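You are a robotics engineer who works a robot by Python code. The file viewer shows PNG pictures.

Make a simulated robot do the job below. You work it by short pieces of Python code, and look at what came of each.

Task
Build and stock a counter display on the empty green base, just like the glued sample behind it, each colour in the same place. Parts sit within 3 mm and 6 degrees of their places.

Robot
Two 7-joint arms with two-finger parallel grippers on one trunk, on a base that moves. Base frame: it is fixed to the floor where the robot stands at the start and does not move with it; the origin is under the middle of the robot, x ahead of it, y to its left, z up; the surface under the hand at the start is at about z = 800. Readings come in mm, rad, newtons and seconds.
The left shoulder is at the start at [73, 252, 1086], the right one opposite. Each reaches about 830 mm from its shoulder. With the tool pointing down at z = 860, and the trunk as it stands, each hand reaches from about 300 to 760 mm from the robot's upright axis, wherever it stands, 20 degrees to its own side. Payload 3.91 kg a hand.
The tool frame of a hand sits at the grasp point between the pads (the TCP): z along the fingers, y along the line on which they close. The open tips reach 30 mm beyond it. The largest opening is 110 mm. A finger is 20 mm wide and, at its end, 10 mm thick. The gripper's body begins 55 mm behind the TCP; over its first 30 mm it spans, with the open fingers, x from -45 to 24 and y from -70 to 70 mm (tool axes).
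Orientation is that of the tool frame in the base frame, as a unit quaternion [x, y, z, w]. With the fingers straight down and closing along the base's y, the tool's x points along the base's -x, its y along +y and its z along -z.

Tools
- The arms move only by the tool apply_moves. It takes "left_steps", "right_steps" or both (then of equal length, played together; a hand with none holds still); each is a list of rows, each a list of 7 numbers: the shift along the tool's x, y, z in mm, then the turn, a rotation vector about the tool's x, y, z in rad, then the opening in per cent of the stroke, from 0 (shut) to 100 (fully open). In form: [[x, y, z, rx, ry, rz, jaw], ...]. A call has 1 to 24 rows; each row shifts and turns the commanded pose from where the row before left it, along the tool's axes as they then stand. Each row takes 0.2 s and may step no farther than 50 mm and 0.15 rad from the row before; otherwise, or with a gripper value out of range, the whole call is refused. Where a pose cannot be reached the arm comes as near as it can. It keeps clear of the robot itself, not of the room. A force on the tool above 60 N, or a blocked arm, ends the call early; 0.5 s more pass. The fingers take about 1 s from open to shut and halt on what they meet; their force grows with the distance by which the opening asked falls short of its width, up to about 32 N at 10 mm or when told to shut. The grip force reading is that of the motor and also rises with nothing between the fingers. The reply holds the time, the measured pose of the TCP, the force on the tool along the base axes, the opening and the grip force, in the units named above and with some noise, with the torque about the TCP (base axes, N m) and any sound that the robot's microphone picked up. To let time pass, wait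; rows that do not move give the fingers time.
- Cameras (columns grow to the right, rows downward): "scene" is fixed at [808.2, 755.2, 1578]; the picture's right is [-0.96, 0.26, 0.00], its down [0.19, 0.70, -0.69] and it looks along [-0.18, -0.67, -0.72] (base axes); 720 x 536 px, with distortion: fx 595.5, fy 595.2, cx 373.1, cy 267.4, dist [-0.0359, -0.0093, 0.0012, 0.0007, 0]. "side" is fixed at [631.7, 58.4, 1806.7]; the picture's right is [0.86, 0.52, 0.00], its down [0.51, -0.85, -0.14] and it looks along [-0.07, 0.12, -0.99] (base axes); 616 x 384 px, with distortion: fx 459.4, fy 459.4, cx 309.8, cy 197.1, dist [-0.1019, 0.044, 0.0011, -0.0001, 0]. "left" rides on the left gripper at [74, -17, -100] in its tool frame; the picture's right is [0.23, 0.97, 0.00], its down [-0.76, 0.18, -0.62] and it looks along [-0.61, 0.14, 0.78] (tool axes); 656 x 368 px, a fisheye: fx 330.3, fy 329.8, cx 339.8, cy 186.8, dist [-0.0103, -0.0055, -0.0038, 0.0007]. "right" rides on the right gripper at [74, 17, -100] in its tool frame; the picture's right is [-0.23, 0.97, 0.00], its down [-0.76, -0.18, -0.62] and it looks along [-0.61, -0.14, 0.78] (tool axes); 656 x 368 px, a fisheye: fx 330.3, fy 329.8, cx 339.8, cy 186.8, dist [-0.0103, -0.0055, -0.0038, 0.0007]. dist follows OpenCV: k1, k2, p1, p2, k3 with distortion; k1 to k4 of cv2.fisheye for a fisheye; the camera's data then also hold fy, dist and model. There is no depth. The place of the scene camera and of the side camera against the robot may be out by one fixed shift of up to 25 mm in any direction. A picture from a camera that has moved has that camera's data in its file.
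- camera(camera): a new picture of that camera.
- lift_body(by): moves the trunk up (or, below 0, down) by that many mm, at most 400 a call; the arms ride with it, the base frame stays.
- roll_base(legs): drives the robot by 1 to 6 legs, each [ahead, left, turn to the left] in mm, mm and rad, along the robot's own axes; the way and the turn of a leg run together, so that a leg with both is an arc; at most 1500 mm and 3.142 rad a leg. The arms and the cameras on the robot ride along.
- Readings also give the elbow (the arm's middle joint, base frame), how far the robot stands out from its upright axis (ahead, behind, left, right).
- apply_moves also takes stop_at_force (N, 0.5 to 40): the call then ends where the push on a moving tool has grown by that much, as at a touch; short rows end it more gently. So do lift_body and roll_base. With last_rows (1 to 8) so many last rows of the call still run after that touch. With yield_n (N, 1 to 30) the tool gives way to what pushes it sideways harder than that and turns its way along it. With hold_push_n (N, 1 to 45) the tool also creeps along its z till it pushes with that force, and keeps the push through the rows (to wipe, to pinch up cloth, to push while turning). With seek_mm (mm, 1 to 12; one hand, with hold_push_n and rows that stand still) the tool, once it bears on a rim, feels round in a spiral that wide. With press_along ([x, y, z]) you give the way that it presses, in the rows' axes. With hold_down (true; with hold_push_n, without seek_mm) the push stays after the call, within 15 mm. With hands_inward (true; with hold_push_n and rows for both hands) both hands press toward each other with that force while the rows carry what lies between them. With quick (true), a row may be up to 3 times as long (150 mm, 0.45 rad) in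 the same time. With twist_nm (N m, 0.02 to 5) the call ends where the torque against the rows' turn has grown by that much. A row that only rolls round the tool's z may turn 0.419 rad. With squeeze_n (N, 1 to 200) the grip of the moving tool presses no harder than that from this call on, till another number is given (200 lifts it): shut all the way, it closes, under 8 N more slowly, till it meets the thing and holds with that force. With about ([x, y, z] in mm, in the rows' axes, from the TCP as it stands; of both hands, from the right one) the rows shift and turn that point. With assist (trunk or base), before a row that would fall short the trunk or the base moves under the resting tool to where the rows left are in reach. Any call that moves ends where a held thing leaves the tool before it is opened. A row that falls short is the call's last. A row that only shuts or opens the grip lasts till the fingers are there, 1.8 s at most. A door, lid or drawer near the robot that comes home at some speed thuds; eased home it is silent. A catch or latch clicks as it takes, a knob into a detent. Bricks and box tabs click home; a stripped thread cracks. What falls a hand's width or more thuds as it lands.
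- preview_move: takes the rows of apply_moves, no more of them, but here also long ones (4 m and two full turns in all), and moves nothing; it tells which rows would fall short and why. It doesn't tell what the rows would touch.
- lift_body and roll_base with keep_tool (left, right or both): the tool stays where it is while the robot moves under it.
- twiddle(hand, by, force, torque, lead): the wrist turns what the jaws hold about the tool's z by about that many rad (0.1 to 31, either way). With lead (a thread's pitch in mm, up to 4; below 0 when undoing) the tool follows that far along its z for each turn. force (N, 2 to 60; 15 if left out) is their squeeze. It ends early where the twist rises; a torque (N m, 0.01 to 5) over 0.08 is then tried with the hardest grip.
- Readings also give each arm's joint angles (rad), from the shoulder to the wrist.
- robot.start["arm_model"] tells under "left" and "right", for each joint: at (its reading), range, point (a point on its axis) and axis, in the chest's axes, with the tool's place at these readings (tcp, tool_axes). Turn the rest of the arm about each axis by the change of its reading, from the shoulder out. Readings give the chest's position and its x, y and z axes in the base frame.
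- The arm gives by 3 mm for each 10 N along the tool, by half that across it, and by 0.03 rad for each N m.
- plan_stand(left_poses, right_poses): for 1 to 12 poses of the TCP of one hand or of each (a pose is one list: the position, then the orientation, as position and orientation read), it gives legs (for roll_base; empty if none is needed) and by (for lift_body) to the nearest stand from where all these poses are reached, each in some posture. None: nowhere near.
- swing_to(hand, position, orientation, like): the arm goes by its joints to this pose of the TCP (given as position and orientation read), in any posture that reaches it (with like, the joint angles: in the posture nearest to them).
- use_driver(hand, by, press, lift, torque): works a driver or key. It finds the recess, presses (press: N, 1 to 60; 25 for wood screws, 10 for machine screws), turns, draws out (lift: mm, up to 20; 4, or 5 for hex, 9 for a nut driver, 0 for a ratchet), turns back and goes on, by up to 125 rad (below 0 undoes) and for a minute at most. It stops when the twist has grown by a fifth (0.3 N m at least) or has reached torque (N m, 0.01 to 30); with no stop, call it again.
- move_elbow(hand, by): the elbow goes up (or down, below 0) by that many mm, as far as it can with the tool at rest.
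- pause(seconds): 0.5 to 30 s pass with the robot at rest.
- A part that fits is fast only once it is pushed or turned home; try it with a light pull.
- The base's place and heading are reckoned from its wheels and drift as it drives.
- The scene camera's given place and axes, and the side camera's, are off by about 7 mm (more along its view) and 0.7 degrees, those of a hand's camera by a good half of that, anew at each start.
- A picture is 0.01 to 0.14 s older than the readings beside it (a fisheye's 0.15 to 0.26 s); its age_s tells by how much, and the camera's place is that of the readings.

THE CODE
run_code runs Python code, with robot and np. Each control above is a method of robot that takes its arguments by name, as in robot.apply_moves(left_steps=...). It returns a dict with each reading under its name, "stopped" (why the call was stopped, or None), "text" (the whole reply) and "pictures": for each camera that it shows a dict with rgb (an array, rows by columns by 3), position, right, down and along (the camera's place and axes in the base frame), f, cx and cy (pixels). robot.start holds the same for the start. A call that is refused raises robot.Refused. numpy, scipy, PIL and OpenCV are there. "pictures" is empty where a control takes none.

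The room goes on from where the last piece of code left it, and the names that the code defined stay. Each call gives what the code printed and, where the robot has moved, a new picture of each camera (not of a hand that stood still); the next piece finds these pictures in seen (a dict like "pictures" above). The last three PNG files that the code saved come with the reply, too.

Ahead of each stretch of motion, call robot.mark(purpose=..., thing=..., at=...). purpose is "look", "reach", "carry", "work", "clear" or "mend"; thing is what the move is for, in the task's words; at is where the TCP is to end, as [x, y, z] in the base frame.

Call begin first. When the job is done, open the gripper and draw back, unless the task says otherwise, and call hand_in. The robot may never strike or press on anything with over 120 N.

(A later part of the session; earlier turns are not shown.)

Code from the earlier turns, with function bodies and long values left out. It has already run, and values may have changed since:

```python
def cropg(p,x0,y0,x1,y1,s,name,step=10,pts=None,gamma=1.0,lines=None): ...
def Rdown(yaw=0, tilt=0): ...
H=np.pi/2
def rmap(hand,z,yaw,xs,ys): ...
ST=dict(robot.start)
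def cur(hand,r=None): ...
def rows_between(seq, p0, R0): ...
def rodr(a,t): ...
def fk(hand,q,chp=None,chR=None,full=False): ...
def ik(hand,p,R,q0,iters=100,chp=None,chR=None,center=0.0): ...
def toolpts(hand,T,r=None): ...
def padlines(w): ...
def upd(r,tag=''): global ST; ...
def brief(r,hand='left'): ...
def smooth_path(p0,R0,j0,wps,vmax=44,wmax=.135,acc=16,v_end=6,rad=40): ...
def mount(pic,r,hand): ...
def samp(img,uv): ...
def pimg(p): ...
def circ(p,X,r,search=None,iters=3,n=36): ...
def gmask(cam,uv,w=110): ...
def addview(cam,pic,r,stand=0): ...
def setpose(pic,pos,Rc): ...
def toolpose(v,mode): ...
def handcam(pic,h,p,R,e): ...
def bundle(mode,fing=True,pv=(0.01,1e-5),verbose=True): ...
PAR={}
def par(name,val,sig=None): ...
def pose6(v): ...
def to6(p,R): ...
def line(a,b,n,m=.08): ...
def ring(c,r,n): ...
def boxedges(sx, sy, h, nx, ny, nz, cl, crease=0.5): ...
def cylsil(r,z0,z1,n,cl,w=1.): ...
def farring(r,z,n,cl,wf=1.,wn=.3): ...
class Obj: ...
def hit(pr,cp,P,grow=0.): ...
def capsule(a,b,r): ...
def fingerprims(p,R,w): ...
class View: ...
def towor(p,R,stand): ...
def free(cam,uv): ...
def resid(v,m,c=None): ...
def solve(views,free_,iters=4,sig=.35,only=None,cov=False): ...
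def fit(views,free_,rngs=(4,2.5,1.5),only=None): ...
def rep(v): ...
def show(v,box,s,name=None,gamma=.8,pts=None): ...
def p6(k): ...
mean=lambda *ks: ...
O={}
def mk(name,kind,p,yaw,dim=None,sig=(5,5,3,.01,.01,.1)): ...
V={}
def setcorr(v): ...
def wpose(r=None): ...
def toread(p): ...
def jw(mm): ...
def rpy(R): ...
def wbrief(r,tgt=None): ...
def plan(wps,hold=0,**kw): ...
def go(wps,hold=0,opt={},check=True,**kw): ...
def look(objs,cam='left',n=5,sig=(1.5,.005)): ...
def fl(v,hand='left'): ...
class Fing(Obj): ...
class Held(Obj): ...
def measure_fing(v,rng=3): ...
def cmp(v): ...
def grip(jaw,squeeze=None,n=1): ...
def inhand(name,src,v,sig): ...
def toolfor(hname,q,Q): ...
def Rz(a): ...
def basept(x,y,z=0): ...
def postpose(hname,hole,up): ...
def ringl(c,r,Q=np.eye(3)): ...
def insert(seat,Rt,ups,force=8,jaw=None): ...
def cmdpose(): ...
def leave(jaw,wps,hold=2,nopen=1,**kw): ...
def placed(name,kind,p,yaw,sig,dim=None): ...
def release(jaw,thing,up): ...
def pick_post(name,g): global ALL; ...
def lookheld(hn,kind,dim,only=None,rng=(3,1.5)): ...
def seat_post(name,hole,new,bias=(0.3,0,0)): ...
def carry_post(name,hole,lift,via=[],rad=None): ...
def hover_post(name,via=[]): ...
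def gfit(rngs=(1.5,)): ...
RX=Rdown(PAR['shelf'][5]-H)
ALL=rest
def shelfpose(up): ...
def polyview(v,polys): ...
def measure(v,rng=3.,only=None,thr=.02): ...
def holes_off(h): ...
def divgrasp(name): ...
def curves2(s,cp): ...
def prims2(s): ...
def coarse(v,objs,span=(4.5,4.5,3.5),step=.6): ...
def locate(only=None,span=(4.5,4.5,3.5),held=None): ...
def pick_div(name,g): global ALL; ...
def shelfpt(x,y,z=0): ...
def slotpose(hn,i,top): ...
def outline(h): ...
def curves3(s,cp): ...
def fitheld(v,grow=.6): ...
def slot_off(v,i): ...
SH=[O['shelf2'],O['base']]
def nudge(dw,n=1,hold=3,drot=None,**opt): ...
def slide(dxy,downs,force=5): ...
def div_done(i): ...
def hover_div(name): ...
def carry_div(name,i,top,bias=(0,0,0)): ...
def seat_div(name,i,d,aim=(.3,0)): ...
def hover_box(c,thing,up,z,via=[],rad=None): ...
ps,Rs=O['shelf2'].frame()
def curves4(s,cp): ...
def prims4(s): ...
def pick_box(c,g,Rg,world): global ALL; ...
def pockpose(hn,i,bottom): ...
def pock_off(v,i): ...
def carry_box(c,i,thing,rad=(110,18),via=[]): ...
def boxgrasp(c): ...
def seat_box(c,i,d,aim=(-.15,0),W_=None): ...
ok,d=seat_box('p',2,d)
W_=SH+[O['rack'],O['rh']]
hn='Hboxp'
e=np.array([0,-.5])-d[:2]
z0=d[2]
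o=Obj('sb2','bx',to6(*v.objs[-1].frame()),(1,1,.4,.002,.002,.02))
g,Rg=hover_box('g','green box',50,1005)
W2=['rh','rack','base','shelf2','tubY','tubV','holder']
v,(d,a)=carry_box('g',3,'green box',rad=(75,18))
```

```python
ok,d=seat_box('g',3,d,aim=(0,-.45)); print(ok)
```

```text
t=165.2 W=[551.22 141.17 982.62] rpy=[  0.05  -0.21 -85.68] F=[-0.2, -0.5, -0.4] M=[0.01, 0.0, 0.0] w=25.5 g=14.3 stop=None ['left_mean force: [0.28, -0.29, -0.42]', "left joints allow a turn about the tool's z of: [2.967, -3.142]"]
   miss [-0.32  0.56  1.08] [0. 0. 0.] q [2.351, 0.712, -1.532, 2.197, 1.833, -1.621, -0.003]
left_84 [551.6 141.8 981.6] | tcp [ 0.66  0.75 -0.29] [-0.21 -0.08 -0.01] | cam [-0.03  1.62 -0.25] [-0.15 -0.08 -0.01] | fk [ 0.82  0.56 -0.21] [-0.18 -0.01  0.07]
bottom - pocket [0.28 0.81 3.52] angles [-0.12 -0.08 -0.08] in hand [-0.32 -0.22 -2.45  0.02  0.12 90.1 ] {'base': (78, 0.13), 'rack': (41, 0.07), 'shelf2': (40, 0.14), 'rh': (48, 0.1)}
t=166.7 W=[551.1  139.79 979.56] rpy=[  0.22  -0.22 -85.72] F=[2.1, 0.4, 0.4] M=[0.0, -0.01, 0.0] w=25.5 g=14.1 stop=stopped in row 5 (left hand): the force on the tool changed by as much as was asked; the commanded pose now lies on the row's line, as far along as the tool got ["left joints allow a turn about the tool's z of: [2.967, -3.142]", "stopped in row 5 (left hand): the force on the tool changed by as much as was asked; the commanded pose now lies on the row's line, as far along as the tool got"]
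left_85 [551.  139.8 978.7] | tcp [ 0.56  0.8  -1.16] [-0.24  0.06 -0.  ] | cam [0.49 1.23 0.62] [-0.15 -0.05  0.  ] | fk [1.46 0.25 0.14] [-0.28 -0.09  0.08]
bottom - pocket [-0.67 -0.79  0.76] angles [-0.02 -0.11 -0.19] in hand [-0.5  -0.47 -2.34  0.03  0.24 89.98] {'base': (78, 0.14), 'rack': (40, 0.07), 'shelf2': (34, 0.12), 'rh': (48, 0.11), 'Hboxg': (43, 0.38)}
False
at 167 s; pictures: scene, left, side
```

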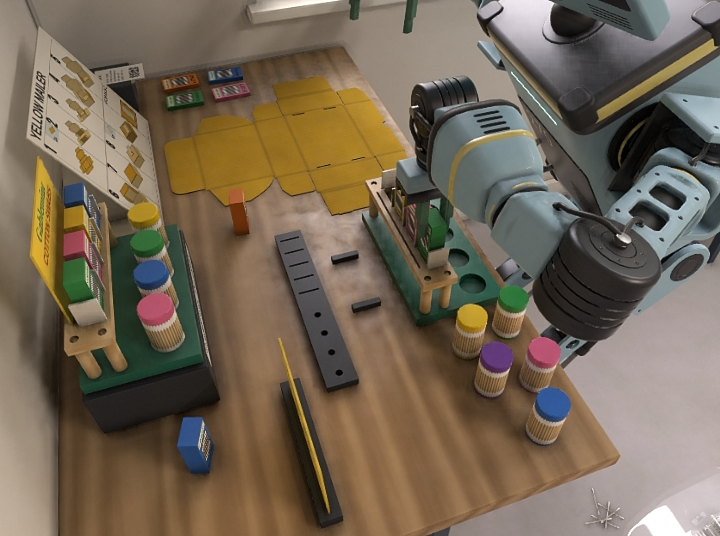

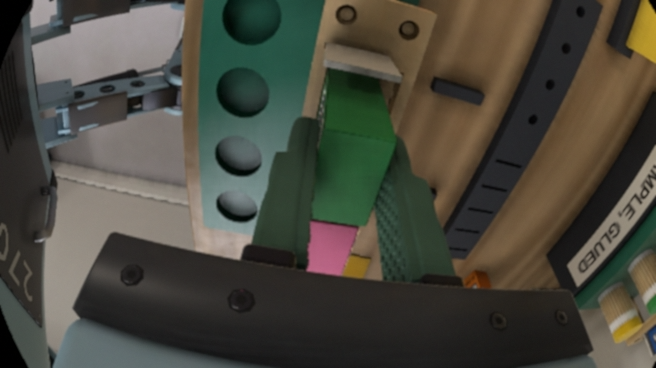

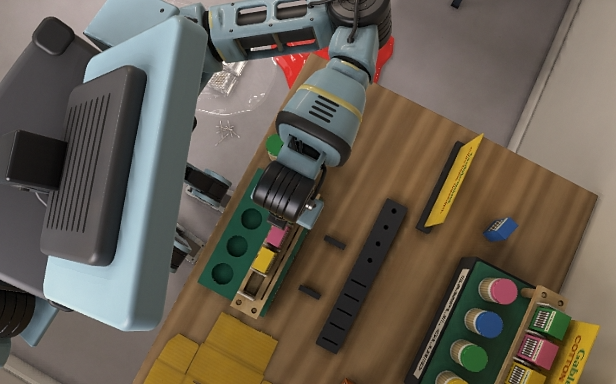

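```python
def retry_box(c,i,d,aim=(0,-.25),W_=None):
    hn='Hbox'+c; W_=W_ or SH+[O['rack'],O['rh']]; Rs=O['shelf2'].frame()[1]
    e=np.array(aim)-d[:2]; nudge(Rs@[e[0]*.7,e[1]*.7,0])
    v=locate(only=W_,held=(hn,'bx','bx')); d,a=pock_off(v,i); e=np.array(aim)-d[:2]; z0=d[2]
    if np.abs(e).max()>.6: return False,d
    r=slide(e*.4,[z0*.5,z0+1.5,z0+4,z0+6.5,z0+9,z0+11.5,z0+11.5,z0+11.5])
    v=locate(only=W_,held=(hn,'bx','bx')); fitheld(v); d,a=pock_off(v,i); ok=d[2]<-7
    if ok:
        o=Obj('sb%d'%i,'bx',to6(*v.objs[-1].frame()),(1,1,.4,.002,.002,.02)); O[o.name]=o; ALL.append(o)
    return ok,d
ok,d=retry_box('g',3,d); print(ok)
```

```text
t=167.5 W=[551.   140.54 976.69] rpy=[ -0.08  -0.24 -85.71] F=[-1.1, -0.3, -0.8] M=[0.01, -0.04, 0.0] w=25.5 g=13.7 stop=None ['left_mean force: [-0.21, 0.0, 0.2]', "left joints allow a turn about the tool's z of: [2.967, -3.142]"]
left_86 [551.2 140.8 978.7] | tcp [0.78 1.1  0.82] [-0.19 -0.05 -0.  ] | cam [-0.03  2.42 -1.11] [-0.16 -0.09 -0.05] | fk [1.25 0.41 0.03] [-0.19 -0.05  0.08]
bottom - pocket [-0.44  0.27  0.73] angles [ 0.03 -0.07 -0.19] in hand [-0.5  -0.47 -2.34  0.03  0.24 89.98] {'base': (79, 0.12), 'rack': (40, 0.06), 'shelf2': (35, 0.1), 'rh': (48, 0.12)}
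t=169.3 W=[553.01 142.25 969.36] rpy=[  0.12  -0.12 -85.71] F=[-0.2, 0.0, 3.3] M=[0.07, 0.02, 0.01] w=25.5 g=14.1 stop=None ['left_mean force: [-0.03, -0.43, 2.95]', "left joints allow a turn about the tool's z of: [2.967, -3.142]"]
left_87 [551.9 140.4 968.9] | tcp [-0.3  -0.69  0.32] [-0.18 -0.03  0.01] | cam [-0.1   1.2   0.18] [-0.16 -0.07  0.05] | fk [ 1.03  0.43 -0.01] [-0.17 -0.04  0.07]
bottom - pocket [ 0.31 -0.21 -9.12] angles [ 0.11 -0.13 -0.18] in hand [-0.36 -0.5  -2.39  0.04  0.24 89.98] {'base': (77, 0.12), 'rack': (41, 0.07), 'shelf2': (37, 0.1), 'rh': (48, 0.11), 'Hboxg': (31, 0.39)}
True
at 169 s; pictures: scene, left, side
```

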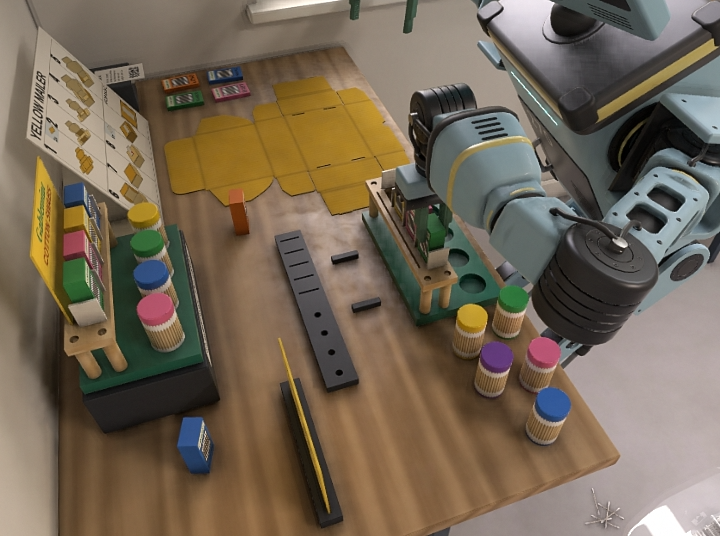

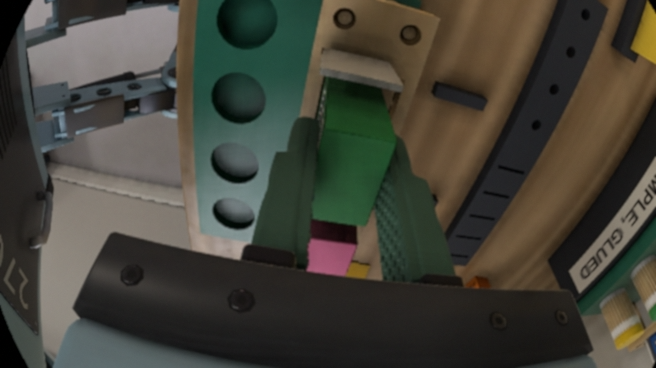

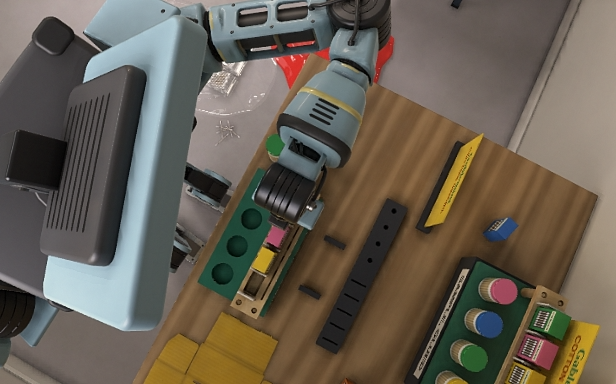

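```python
print(ST['robot x, y, heading'],ST['chest position'],ST['stands out'])
vh=V['left_87']; s_=look(ALL,'scene')
cropg(s_.cam(),460,0,720,330,4,'a.png',gamma=.7); cropg(vh.cam(),0,0,200,368,3.5,'b.png',gamma=.6)
p0,R0=wpose()
def pv(shift,pts):
    seq=[]; pp,RR=p0,R0
    for p,R in pts: seq.append((np.array(p,float)-[*shift,0],R,40))
    return robot.preview_move(left_steps=rows_between(seq,p0,R0))['text']
Rb_=Rdown(PAR['boxb'][5]-H)
for sh in[(95,40),(105,0),(110,40),(125,40),(110,70)]:
    print(sh,'pick:',pv(sh,[(p0+[sh[0],sh[1],70],R0),([850,300,1040],RX),([948,347,1040],Rb_),([948,347,960],Rb_),([948,347,880],Rb_)]))
    print(sh,'place:',pv(sh,[(p0+[sh[0],sh[1],70],R0),([620,60,1050],RX),([564,-17,1050],RX),([564,-17,968],RX),([564,-17,1030],RX),([584,64,1110],RX),([584,64,1020],RX)]))
```

```text
[162.3, -3.5, -0.005] [217.6, -0.7, 1093.7] [447.0, 307.0, 509.0, 648.0]
(95, 40) pick: every row is in reach
(95, 40) place: left hand would fall short: row 6 (row 6: the arm would meet the robot's body; short by 12.0 mm and 0.0 rad; another posture of the arm reaches the last pose; with assist the robot looks for a place from which the rows are in reach)
(105, 0) pick: every row is in reach
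(105, 0) place: every row is in reach
(110, 40) pick: every row is in reach
(110, 40) place: left hand would fall short: row 6 (row 6: the arm would meet the robot's body; short by 45.0 mm and 0.0 rad; another posture of the arm reaches the last pose; with assist the robot looks for a place from which the rows are in reach)
(125, 40) pick: every row is in reach
(125, 40) place: left hand would fall short: row 3, 6 (row 3: the arm would meet the robot's body; short by 10.0 mm and 0.0 rad; another posture of the arm reaches the last pose; with assist the robot looks for a place from which the rows are in reach)
(110, 70) pick: every row is in reach
(110, 70) place: left hand would fall short: row 3, 6 (row 3: the arm would meet the robot's body; short by 11.0 mm and 0.0 rad; another posture of the arm reaches the last pose; with assist the robot looks for a place from which the rows are in reach)
at 169 s; pictures: scene, side, a.png, b.png
```

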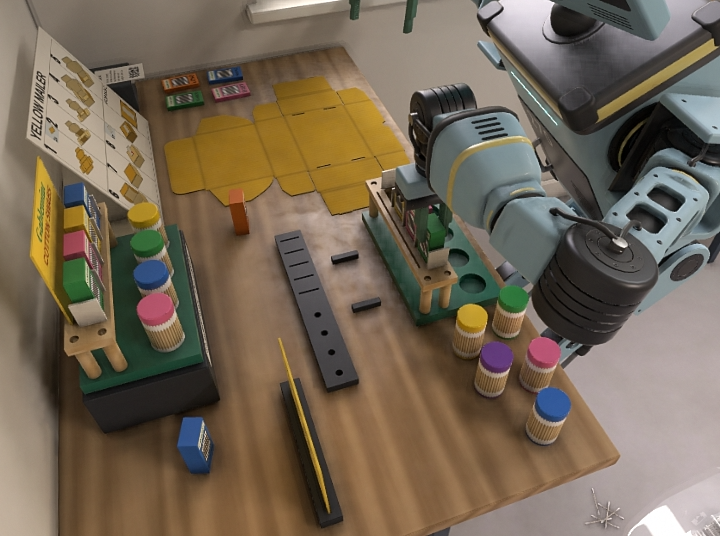

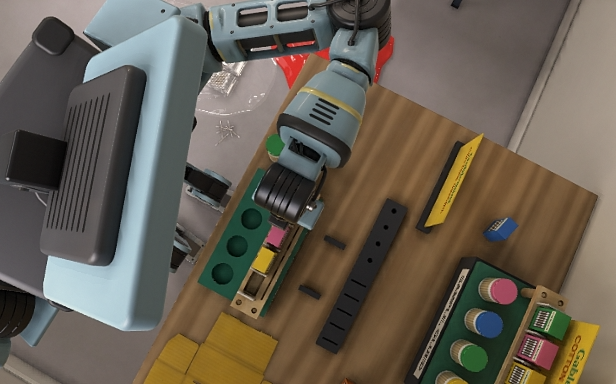

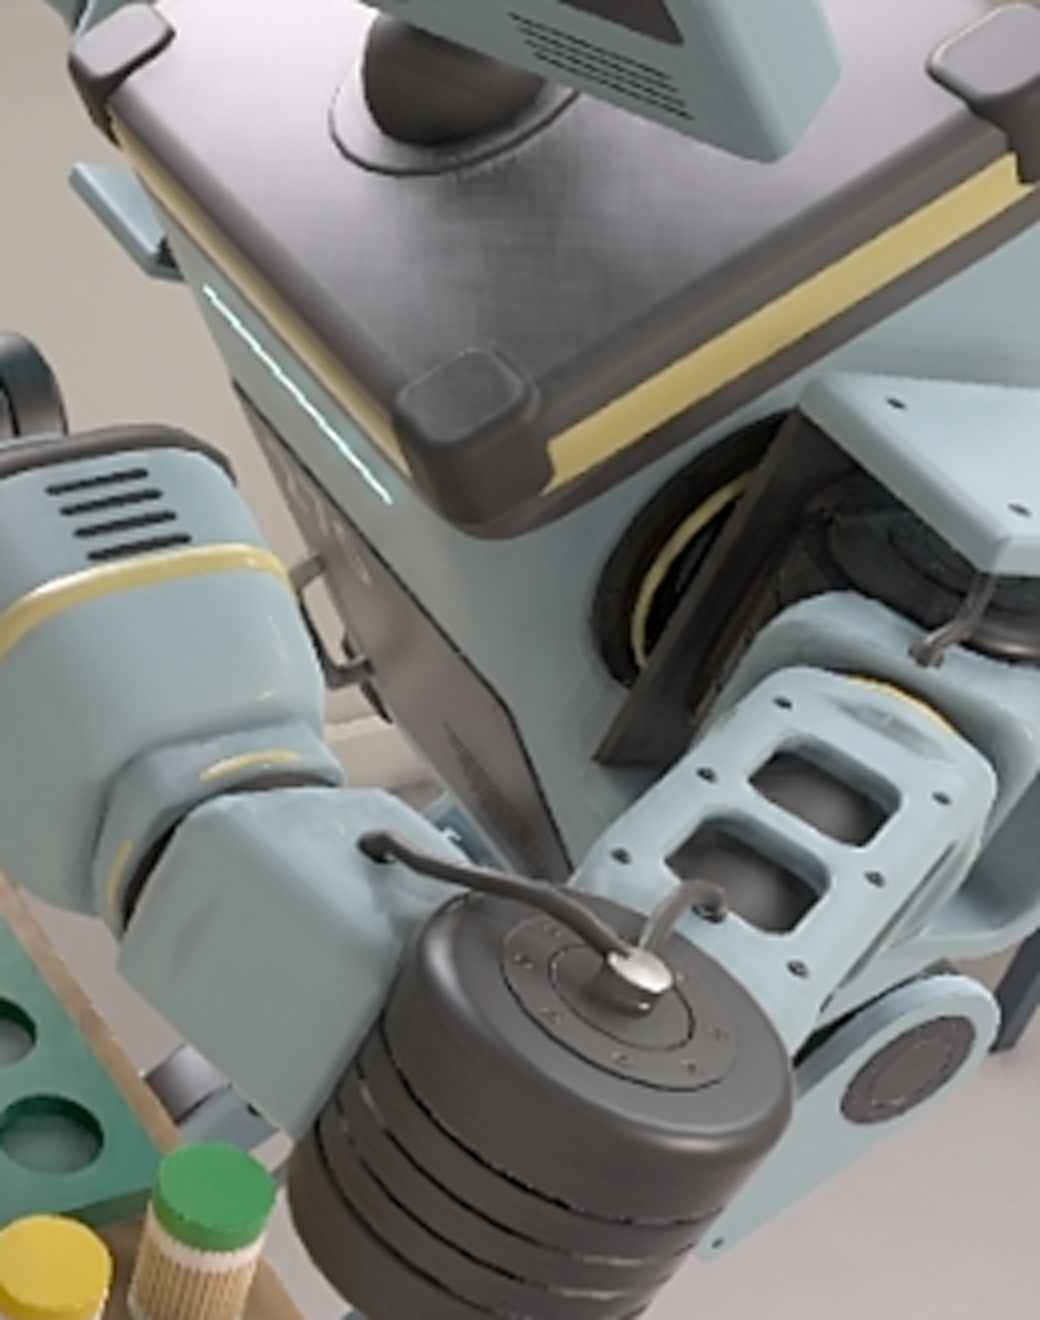

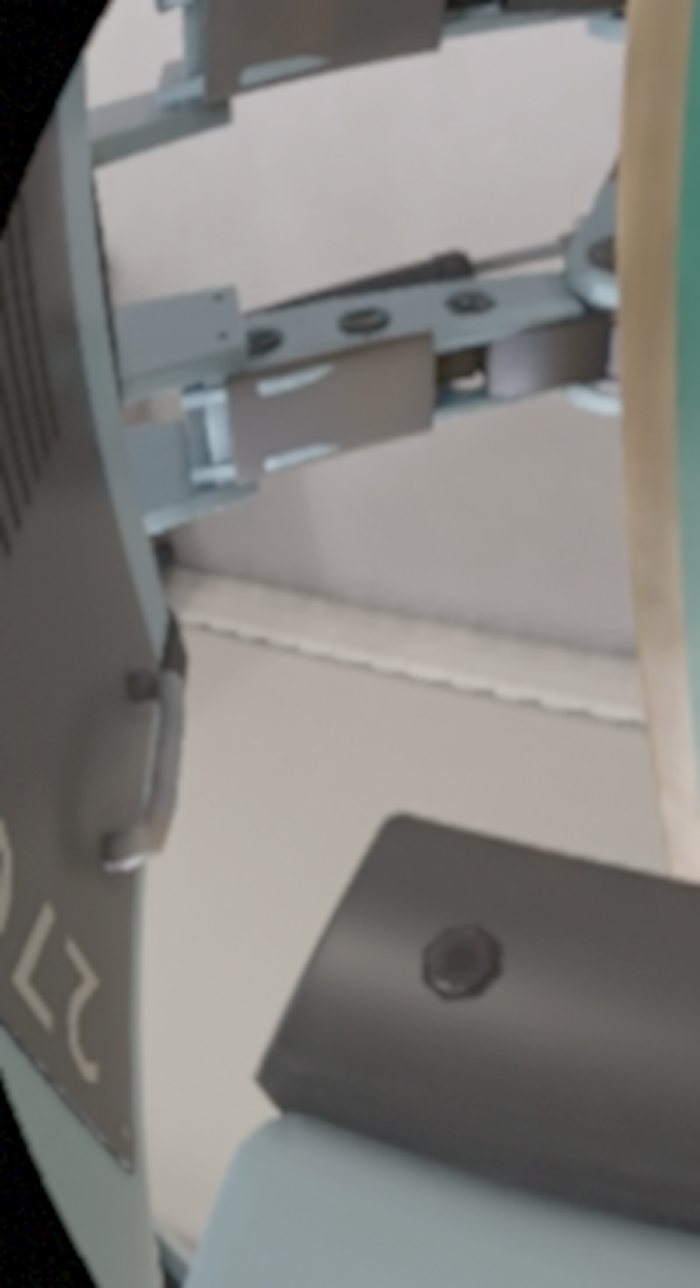

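```python
release(jw(40),'green box',45)
g,Rg=boxgrasp('b'); p0,R0=wpose()
robot.mark(purpose='reach',thing='blue box',at=toread(g))
r=go([(p0+[0,0,56],R0,jw(40)),(np.array([g[0]-106,g[1],1008]),Rg,jw(40))],hold=0,rad=[22])
r=upd(robot.roll_base(legs=[[105,0,0]]),'roll2'); print(r['stopped'],r['robot x, y, heading']); STAND=2; par('S2',PAR['S1'],[4,4,1,.01]); wbrief(r)
```

```text
t=169.9 W=[551.34 139.95 966.46] rpy=[  0.1   -0.11 -85.7 ] F=[-0.1, -0.5, 0.5] M=[0.01, 0.01, -0.01] w=40.2 g=0.0 stop=None ['left_mean force: [-0.63, -0.11, 1.33]', "left joints allow a turn about the tool's z of: [2.967, -3.142]"]
t=172.9 W=[ 841.18  346.84 1008.26] rpy=[  -0.36    0.02 -103.74] F=[-0.2, -0.6, -0.6] M=[0.01, -0.01, -0.06] w=40.2 g=0.1 stop=None ["left joints allow a turn about the tool's z of: [1.396, -4.538]"]
   miss [-1.11 -0.51  0.26] [0.11 0.35 0.28] q [2.29, 0.469, -1.539, 0.658, 1.576, -1.772, -1.62]
None [265.9, 1.2, -0.005]
t=174.4 W=[ 945.39  344.42 1008.56] rpy=[  -0.36    0.02 -103.81] F=[-0.1, 0.0, -0.2] M=[0.0, 0.03, -0.02] w=40.2 g=0.0 stop=None []
at 174 s; pictures: scene, right, left, side
```

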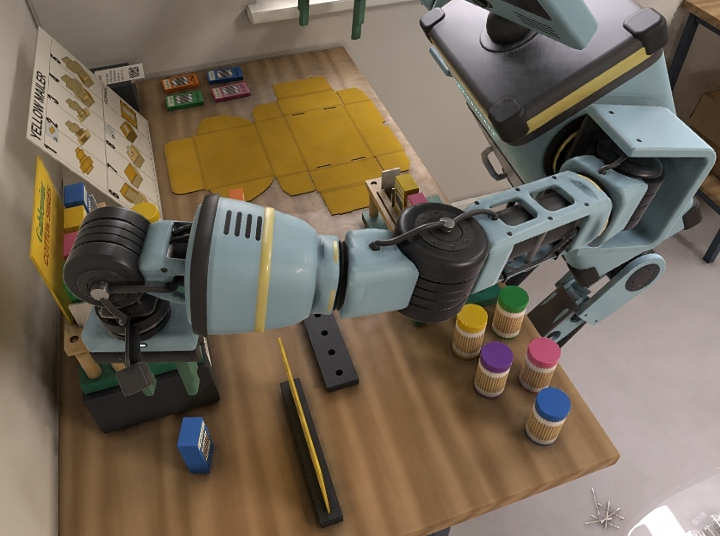

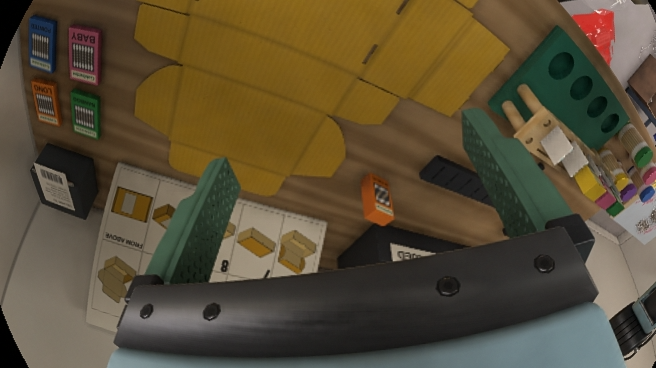

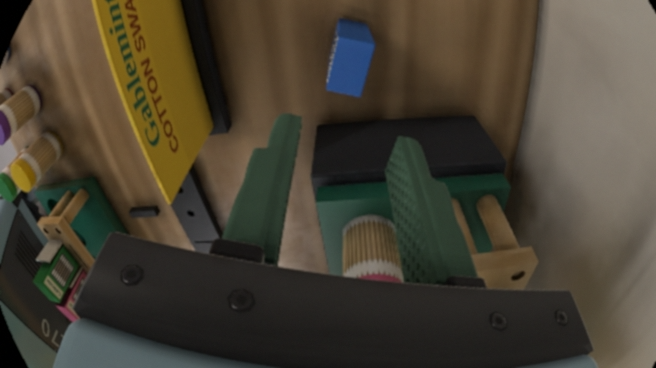

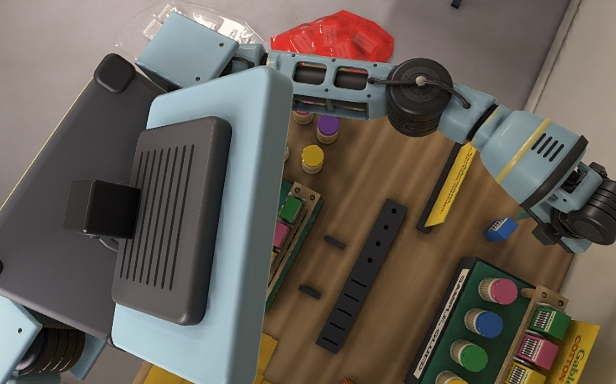

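```python
par('Dsg',[2.9,199.7,133],[.3,.5,.01])
v=locate(only=[O[k] for k in('boxb','sign','holder','rh','rack','tubY')],span=(7,7,3.5)); print(rep(v)); print('off',v.tool()[0]-g,rpy(v.tool()[1]))
show(v,(0,0,560,260),2.5,'a.png')
assert np.abs((v.tool()[0]-g)[:2]).max()<9
v=pick_box('b',g,Rg,['sign','holder'])
show(v,(240,20,460,260),4.5,'b.png');
```

```text
left_89 [ 944.4  345.1 1009.6] | tcp [-1.26  0.    1.4 ] [-0.03 -0.11  0.02] | cam [-1.88  1.31  1.45] [-0.09 -0.09 -0.06] | fk [-1.03  0.11  0.13] [-0.05 -0.05  0.07]
{'rack': (4, 0.19), 'sign': (27, 0.1), 'boxb': (92, 0.21), 'tubY': (59, 0.5), 'rh': (4, 0.42)}
off [ -3.87  -2.23 129.05] [  -0.32    0.18 -103.79]
t=176.1 W=[947.21 348.02 881.35] rpy=[   0.24    0.33 -103.79] F=[0.2, 0.2, -0.4] M=[0.0, 0.02, 0.02] w=40.2 g=0.0 stop=None ['left_mean force: [0.1, 0.05, -0.25]', "left joints allow a turn about the tool's z of: [1.396, -4.538]"]
   miss [-1.08  0.68  0.75] [ 0.27 -0.31  0.22] q [2.08, 0.524, -1.548, 0.756, 1.543, -1.557, -1.58]
left_90 [949.9 348.5 879.5] | tcp [ 1.43  0.48 -0.45] [-0.09  0.01 -0.05] | cam [ 0.86  1.51 -1.34] [ 0.06 -0.12  0.08] | fk [ 1.47 -0.39 -0.04] [-0.03 -0.1   0.02]
off [ 1.61  1.16 -1.11] [   0.13    0.25 -103.86] {'holder': (8, 0.65), 'boxb': (81, 0.19)}
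in hand [ 1.51 -1.29 -1.48 -0.13 -0.25 89.85]
t=177.7 W=[949.9  348.6  879.59] rpy=[   0.13    0.25 -103.86] F=[-0.2, 0.5, -0.2] M=[0.02, 0.01, -0.01] w=25.2 g=14.5 stop=None ['left_mean force: [0.07, 0.12, 0.11]', "left joints allow a turn about the tool's z of: [1.396, -4.538]"]
in hand [ 1.65 -0.38 -1.66 -0.01 -0.21 90.04] {'Hboxb': (57, 0.15)}
at 178 s; pictures: scene, left, side, a.png, b.png
```

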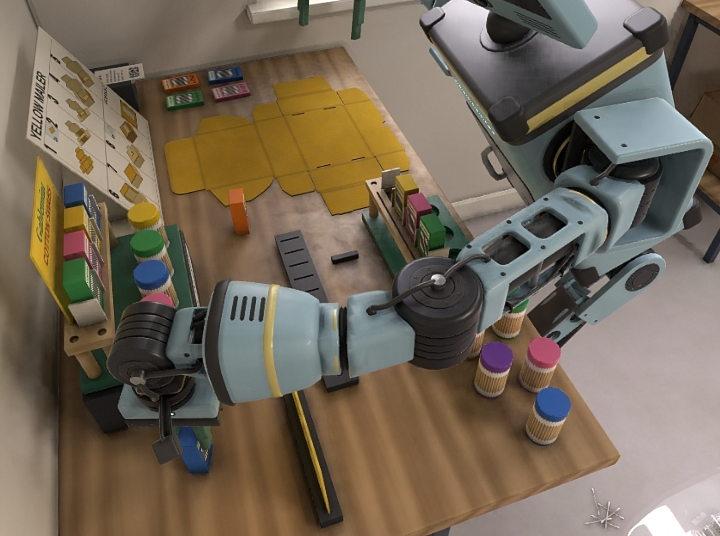

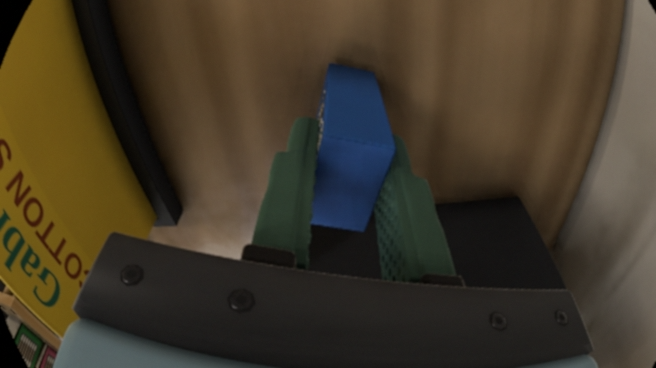

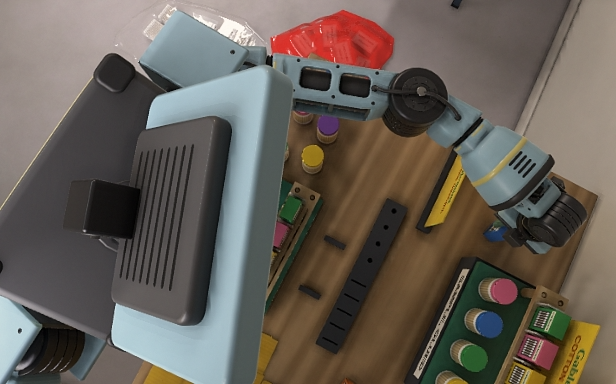

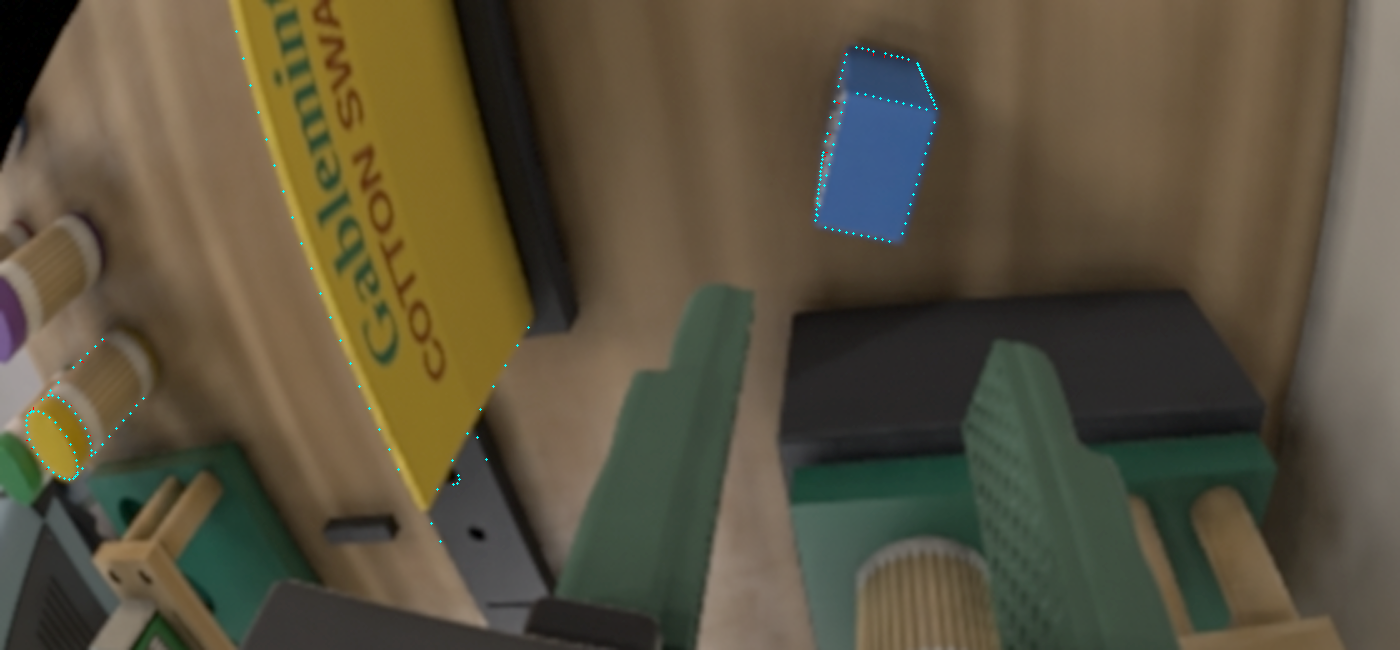

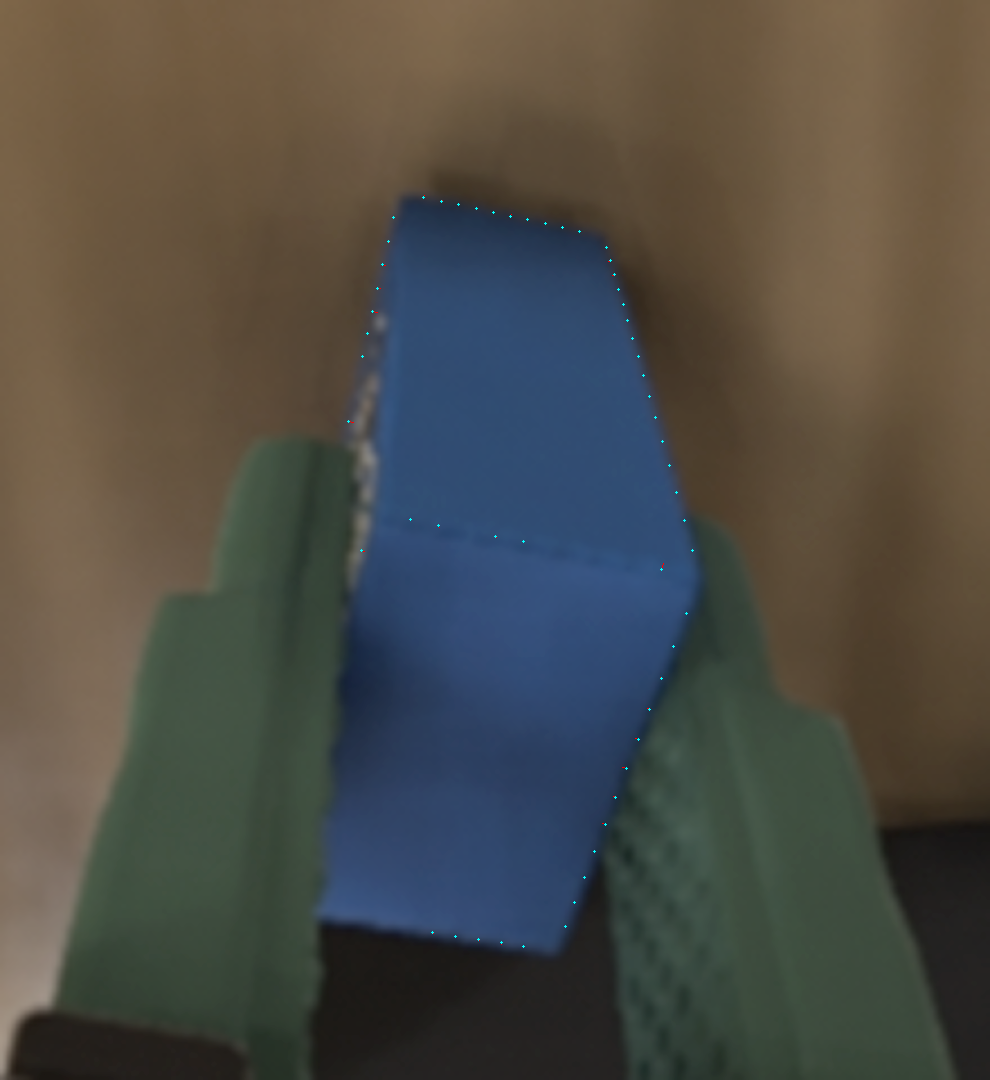

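```python
tg,Rt=pockpose('Hboxb',0,48)
v,(d,a)=carry_box('b',0,'blue box',rad=(60,60,16),via=[(np.r_[shelfpt(105,-79.5)[:2],tg[2]+20],Rt,0)])
show(v,(100,0,560,290),3,'a.png');
```

```text
t=182.2 W=[ 564.29  -15.05 1025.99] rpy=[ -0.18   0.08 -85.92] F=[0.0, -0.4, 0.2] M=[0.0, -0.02, 0.02] w=25.2 g=14.7 stop=None ['left_mean force: [0.1, 0.25, -0.43]', "left joints allow a turn about the tool's z of: [3.491, -0.349]"]
   miss [0.39 0.74 0.8 ] [-0.16  0.17 -0.35] q [2.484, 0.18, -1.422, 2.094, 1.998, -1.571, 0.443]
left_92 [ 563.1  -14.9 1027.3] | tcp [0.21 0.67 0.9 ] [-0.03  0.04  0.12] | cam [ 0.21  0.52 -0.25] [-0.19  0.09  0.02] | fk [2.18 1.32 0.47] [-0.14  0.11  0.14]
bottom - pocket [-0.89  1.11 50.38] angles [-0.06  0.17 -0.13] in hand [ 1.44 -0.28 -1.43  0.03 -0.18 90.08] {'base': (37, 0.07), 'rack': (30, 0.09), 'shelf2': (22, 0.11), 'Hboxb': (58, 0.33)}
at 182 s; pictures: scene, left, side, a.png
```

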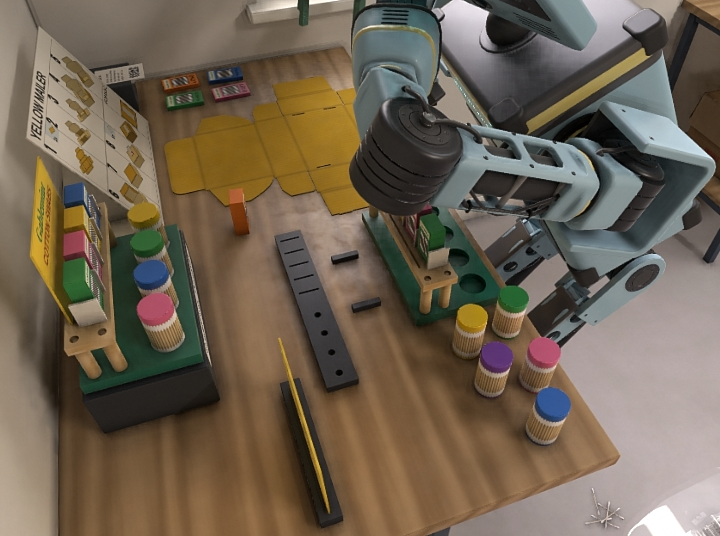

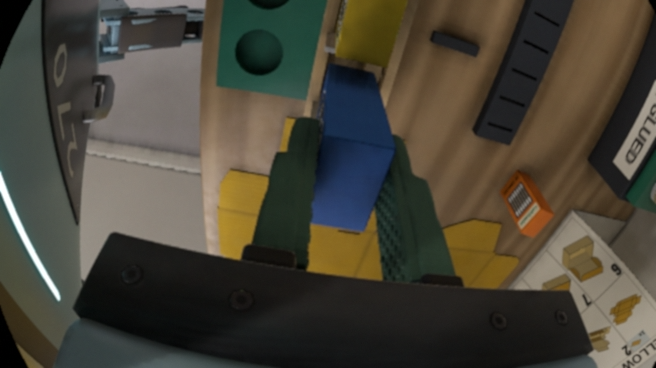

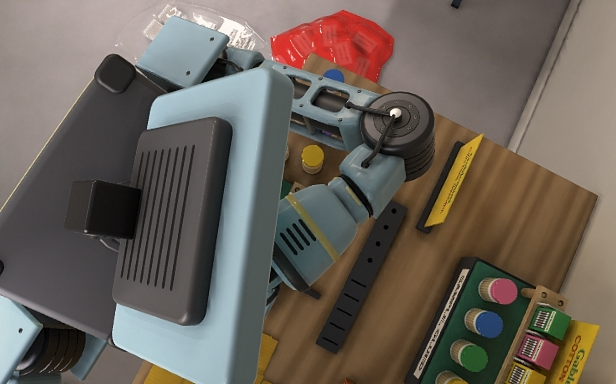

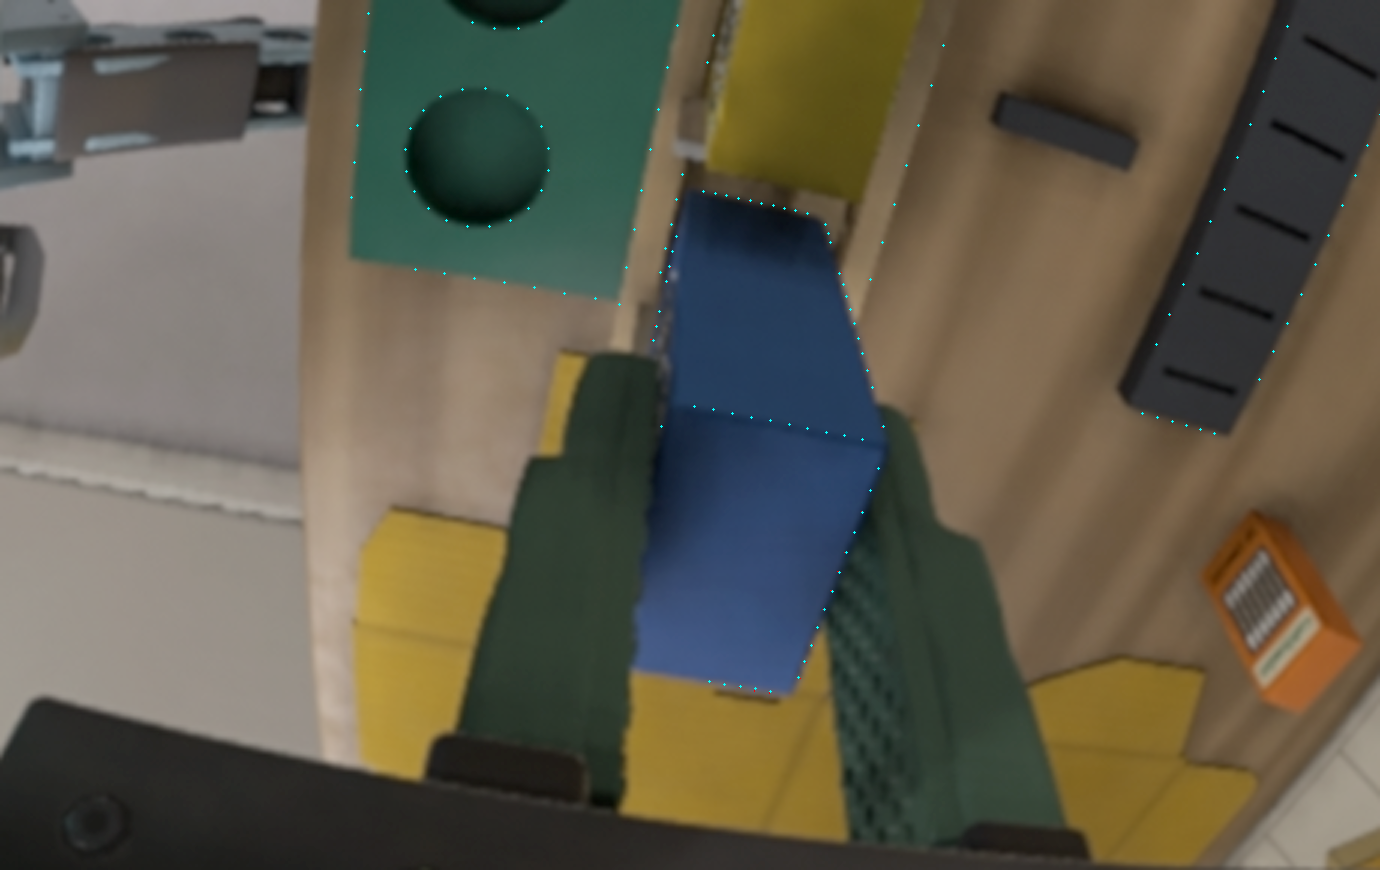

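```python
def seat_box(c,i,d,aim=(0,-.25),W_=None):
    hn='Hbox'+c; Rs=O['shelf2'].frame()[1]; W_=W_ or SH+[O['rack'],O['rh']]
    e=(np.array(aim)-d[:2])*.85; p0,R0=wpose(); t=p0+Rs@[e[0],e[1],0]
    go([(t-[0,0,6],R0,0),(t-[0,0,d[2]-3.],R0,0)],hold=3,rad=3,acc=5,v_end=2)
    v=locate(only=W_,held=(hn,'bx','bx')); d,a=pock_off(v,i); e=np.array(aim)-d[:2]
    for k in range(2):
        if np.abs(e).max()<.5: break
        nudge(Rs@[e[0]*.7,e[1]*.7,-max(d[2]-1.,0)]); v=locate(only=W_,held=(hn,'bx','bx')); d,a=pock_off(v,i); e=np.array(aim)-d[:2]
    z0=max(d[2],.3)
    r=slide(e*.4,[z0*.7,z0+1.5,z0+4,z0+6.5,z0+9,z0+12,z0+12,z0+12])
    v=locate(only=W_,held=(hn,'bx','bx')); fitheld(v); d,a=pock_off(v,i)
    ok=d[2]<-7
    if ok:
        o=Obj('sb%d'%i,'bx',to6(*v.objs[-1].frame()),(1,1,.4,.002,.002,.02)); O[o.name]=o; ALL.append(o)
    return ok,d
ok,d=seat_box('b',0,d); print(ok)
```

```text
t=183.9 W=[562.78 -16.46 981.35] rpy=[ -0.2    0.14 -85.75] F=[0.3, 0.3, -0.5] M=[0.0, 0.03, 0.04] w=25.2 g=14.3 stop=None ['left_mean force: [0.26, -0.04, -0.4]', "left joints allow a turn about the tool's z of: [3.491, -2.793]"]
   miss [-1.14 -0.5   1.38] [-0. -0. -0.] q [2.407, 0.171, -1.506, 2.147, 1.881, -1.511, 0.476]
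left_93 [564.2 -15.7 979.5] | tcp [ 1.66  1.43 -0.99] [-0.02 -0.01  0.09] | cam [ 1.45  1.02 -1.32] [-0.1  -0.01 -0.  ] | fk [2.7  1.07 0.56] [-0.12  0.05  0.21]
bottom - pocket [0.26 0.17 2.5 ] angles [-0.06  0.12 -0.16] in hand [ 1.44 -0.28 -1.43  0.03 -0.18 90.08] {'base': (38, 0.08), 'rack': (32, 0.08), 'shelf2': (18, 0.16)}
t=185.8 W=[563.62 -13.9  967.56] rpy=[ -0.15   0.14 -85.78] F=[0.2, 0.1, 0.5] M=[-0.02, 0.02, -0.02] w=25.3 g=14.3 stop=stopped in row 7 (left hand): the force on the tool changed by as much as was asked; the commanded pose now lies on the row's line, as far along as the tool got ["left joints allow a turn about the tool's z of: [3.491, -2.793]", "stopped in row 7 (left hand): the force on the tool changed by as much as was asked; the commanded pose now lies on the row's line, as far along as the tool got"]
left_94 [563.5 -15.4 968.1] | tcp [ 1.51 -0.12 -0.42] [-0.02 -0.02  0.07] | cam [ 1.12  1.34 -0.92] [-0.11 -0.08 -0.08] | fk [2.67 0.97 0.75] [-0.09 -0.01  0.1 ]
bottom - pocket [-0.46 -0.12 -9.12] angles [-0.11  0.14 -0.18] in hand [ 1.97 -0.24 -1.71 -0.   -0.23 90.08] {'base': (38, 0.06), 'rack': (32, 0.06), 'shelf2': (8, 0.16), 'Hboxb': (29, 0.53)}
True
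at 186 s; pictures: scene, left, side
```

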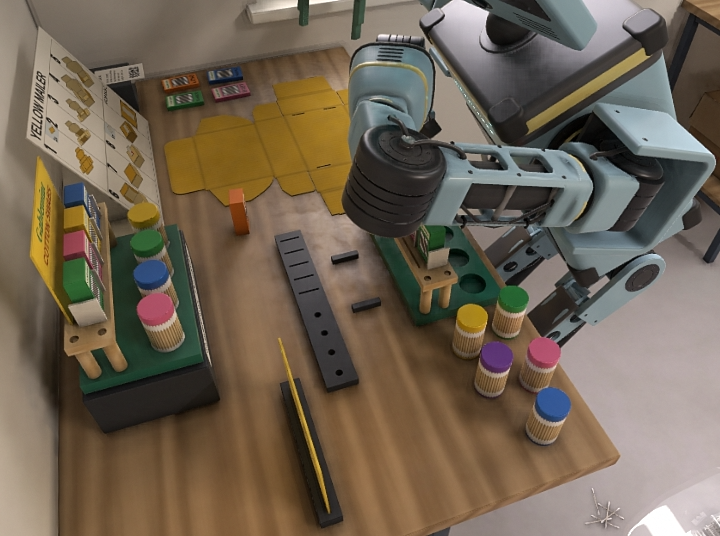

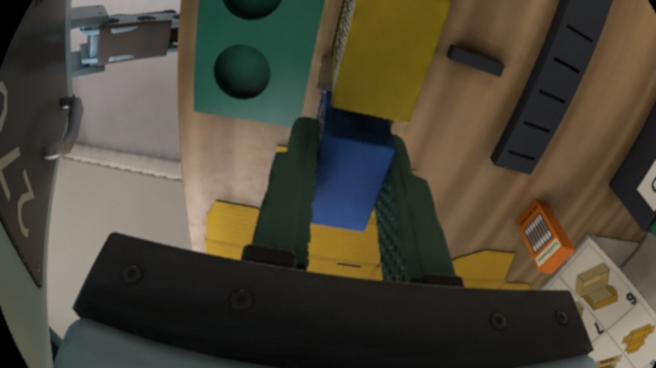

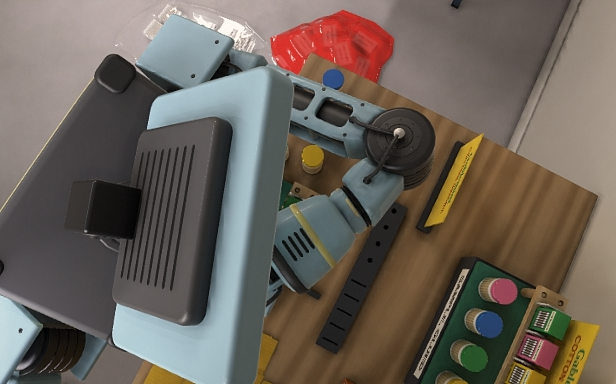

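```python
release(jw(40),'blue box',45)
q,Q=O['sign'].frame(); foot=q+Q@[0,0,-122.5]; gs=np.r_[foot[0]-.2,foot[1],926.]; Rg=Rdown(PAR['sign'][5]-H); print(gs)
p0,R0=wpose()
robot.mark(purpose='reach',thing='sign',at=toread(gs))
r=go([(p0+[0,0,58],R0,jw(40)),(np.r_[gs[:2],1020],Rg,jw(24)),(gs+[0,0,56],Rg,jw(24))],hold=3,rad=[20,34])
v=locate(only=[O[k] for k in('sign','holder','rh','rack','base','tubY','tubV')]); print(rep(v)); print('off',v.tool()[0]-gs,rpy(v.tool()[1]))
show(v,(0,0,560,290),2.5,'a.png');
```

```text
t=186.3 W=[563.47 -15.45 968.02] rpy=[ -0.14   0.15 -85.8 ] F=[0.1, -0.7, 0.4] M=[-0.04, 0.01, 0.0] w=40.3 g=0.1 stop=None ['left_mean force: [-0.31, 0.24, 0.39]', "left joints allow a turn about the tool's z of: [3.491, -2.793]"]
[801.39 371.99 926.  ]
t=190.0 W=[801.02 370.3  980.62] rpy=[ -0.3   -0.01 -85.64] F=[0.1, -0.1, 0.4] M=[-0.01, -0.04, -0.03] w=24.7 g=0.1 stop=None ['left_mean force: [0.31, -0.18, -0.14]', "left joints allow a turn about the tool's z of: [2.094, -3.84]"]
   miss [-0.37 -1.69 -1.38] [-0.03  0.3   0.05] q [2.251, 1.026, -1.491, 1.62, 1.655, -1.77, -0.89]
left_95 [800.  372.6 982.2] | tcp [0.48 2.2  1.17] [-0.04 -0.1   0.07] | cam [-1.27  2.19  0.39] [-0.23 -0.07  0.1 ] | fk [-0.45 -0.47  0.29] [-0.17 -0.07  0.09]
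{'base': (39, 0.19), 'rack': (14, 0.15), 'holder': (10, 0.36), 'sign': (16, 0.05), 'tubY': (60, 0.33), 'tubV': (32, 0.3), 'rh': (24, 0.08)}
off [-1.39  0.63 56.21] [ -0.22  -0.04 -85.64]
at 190 s; pictures: scene, left, side, a.png
```

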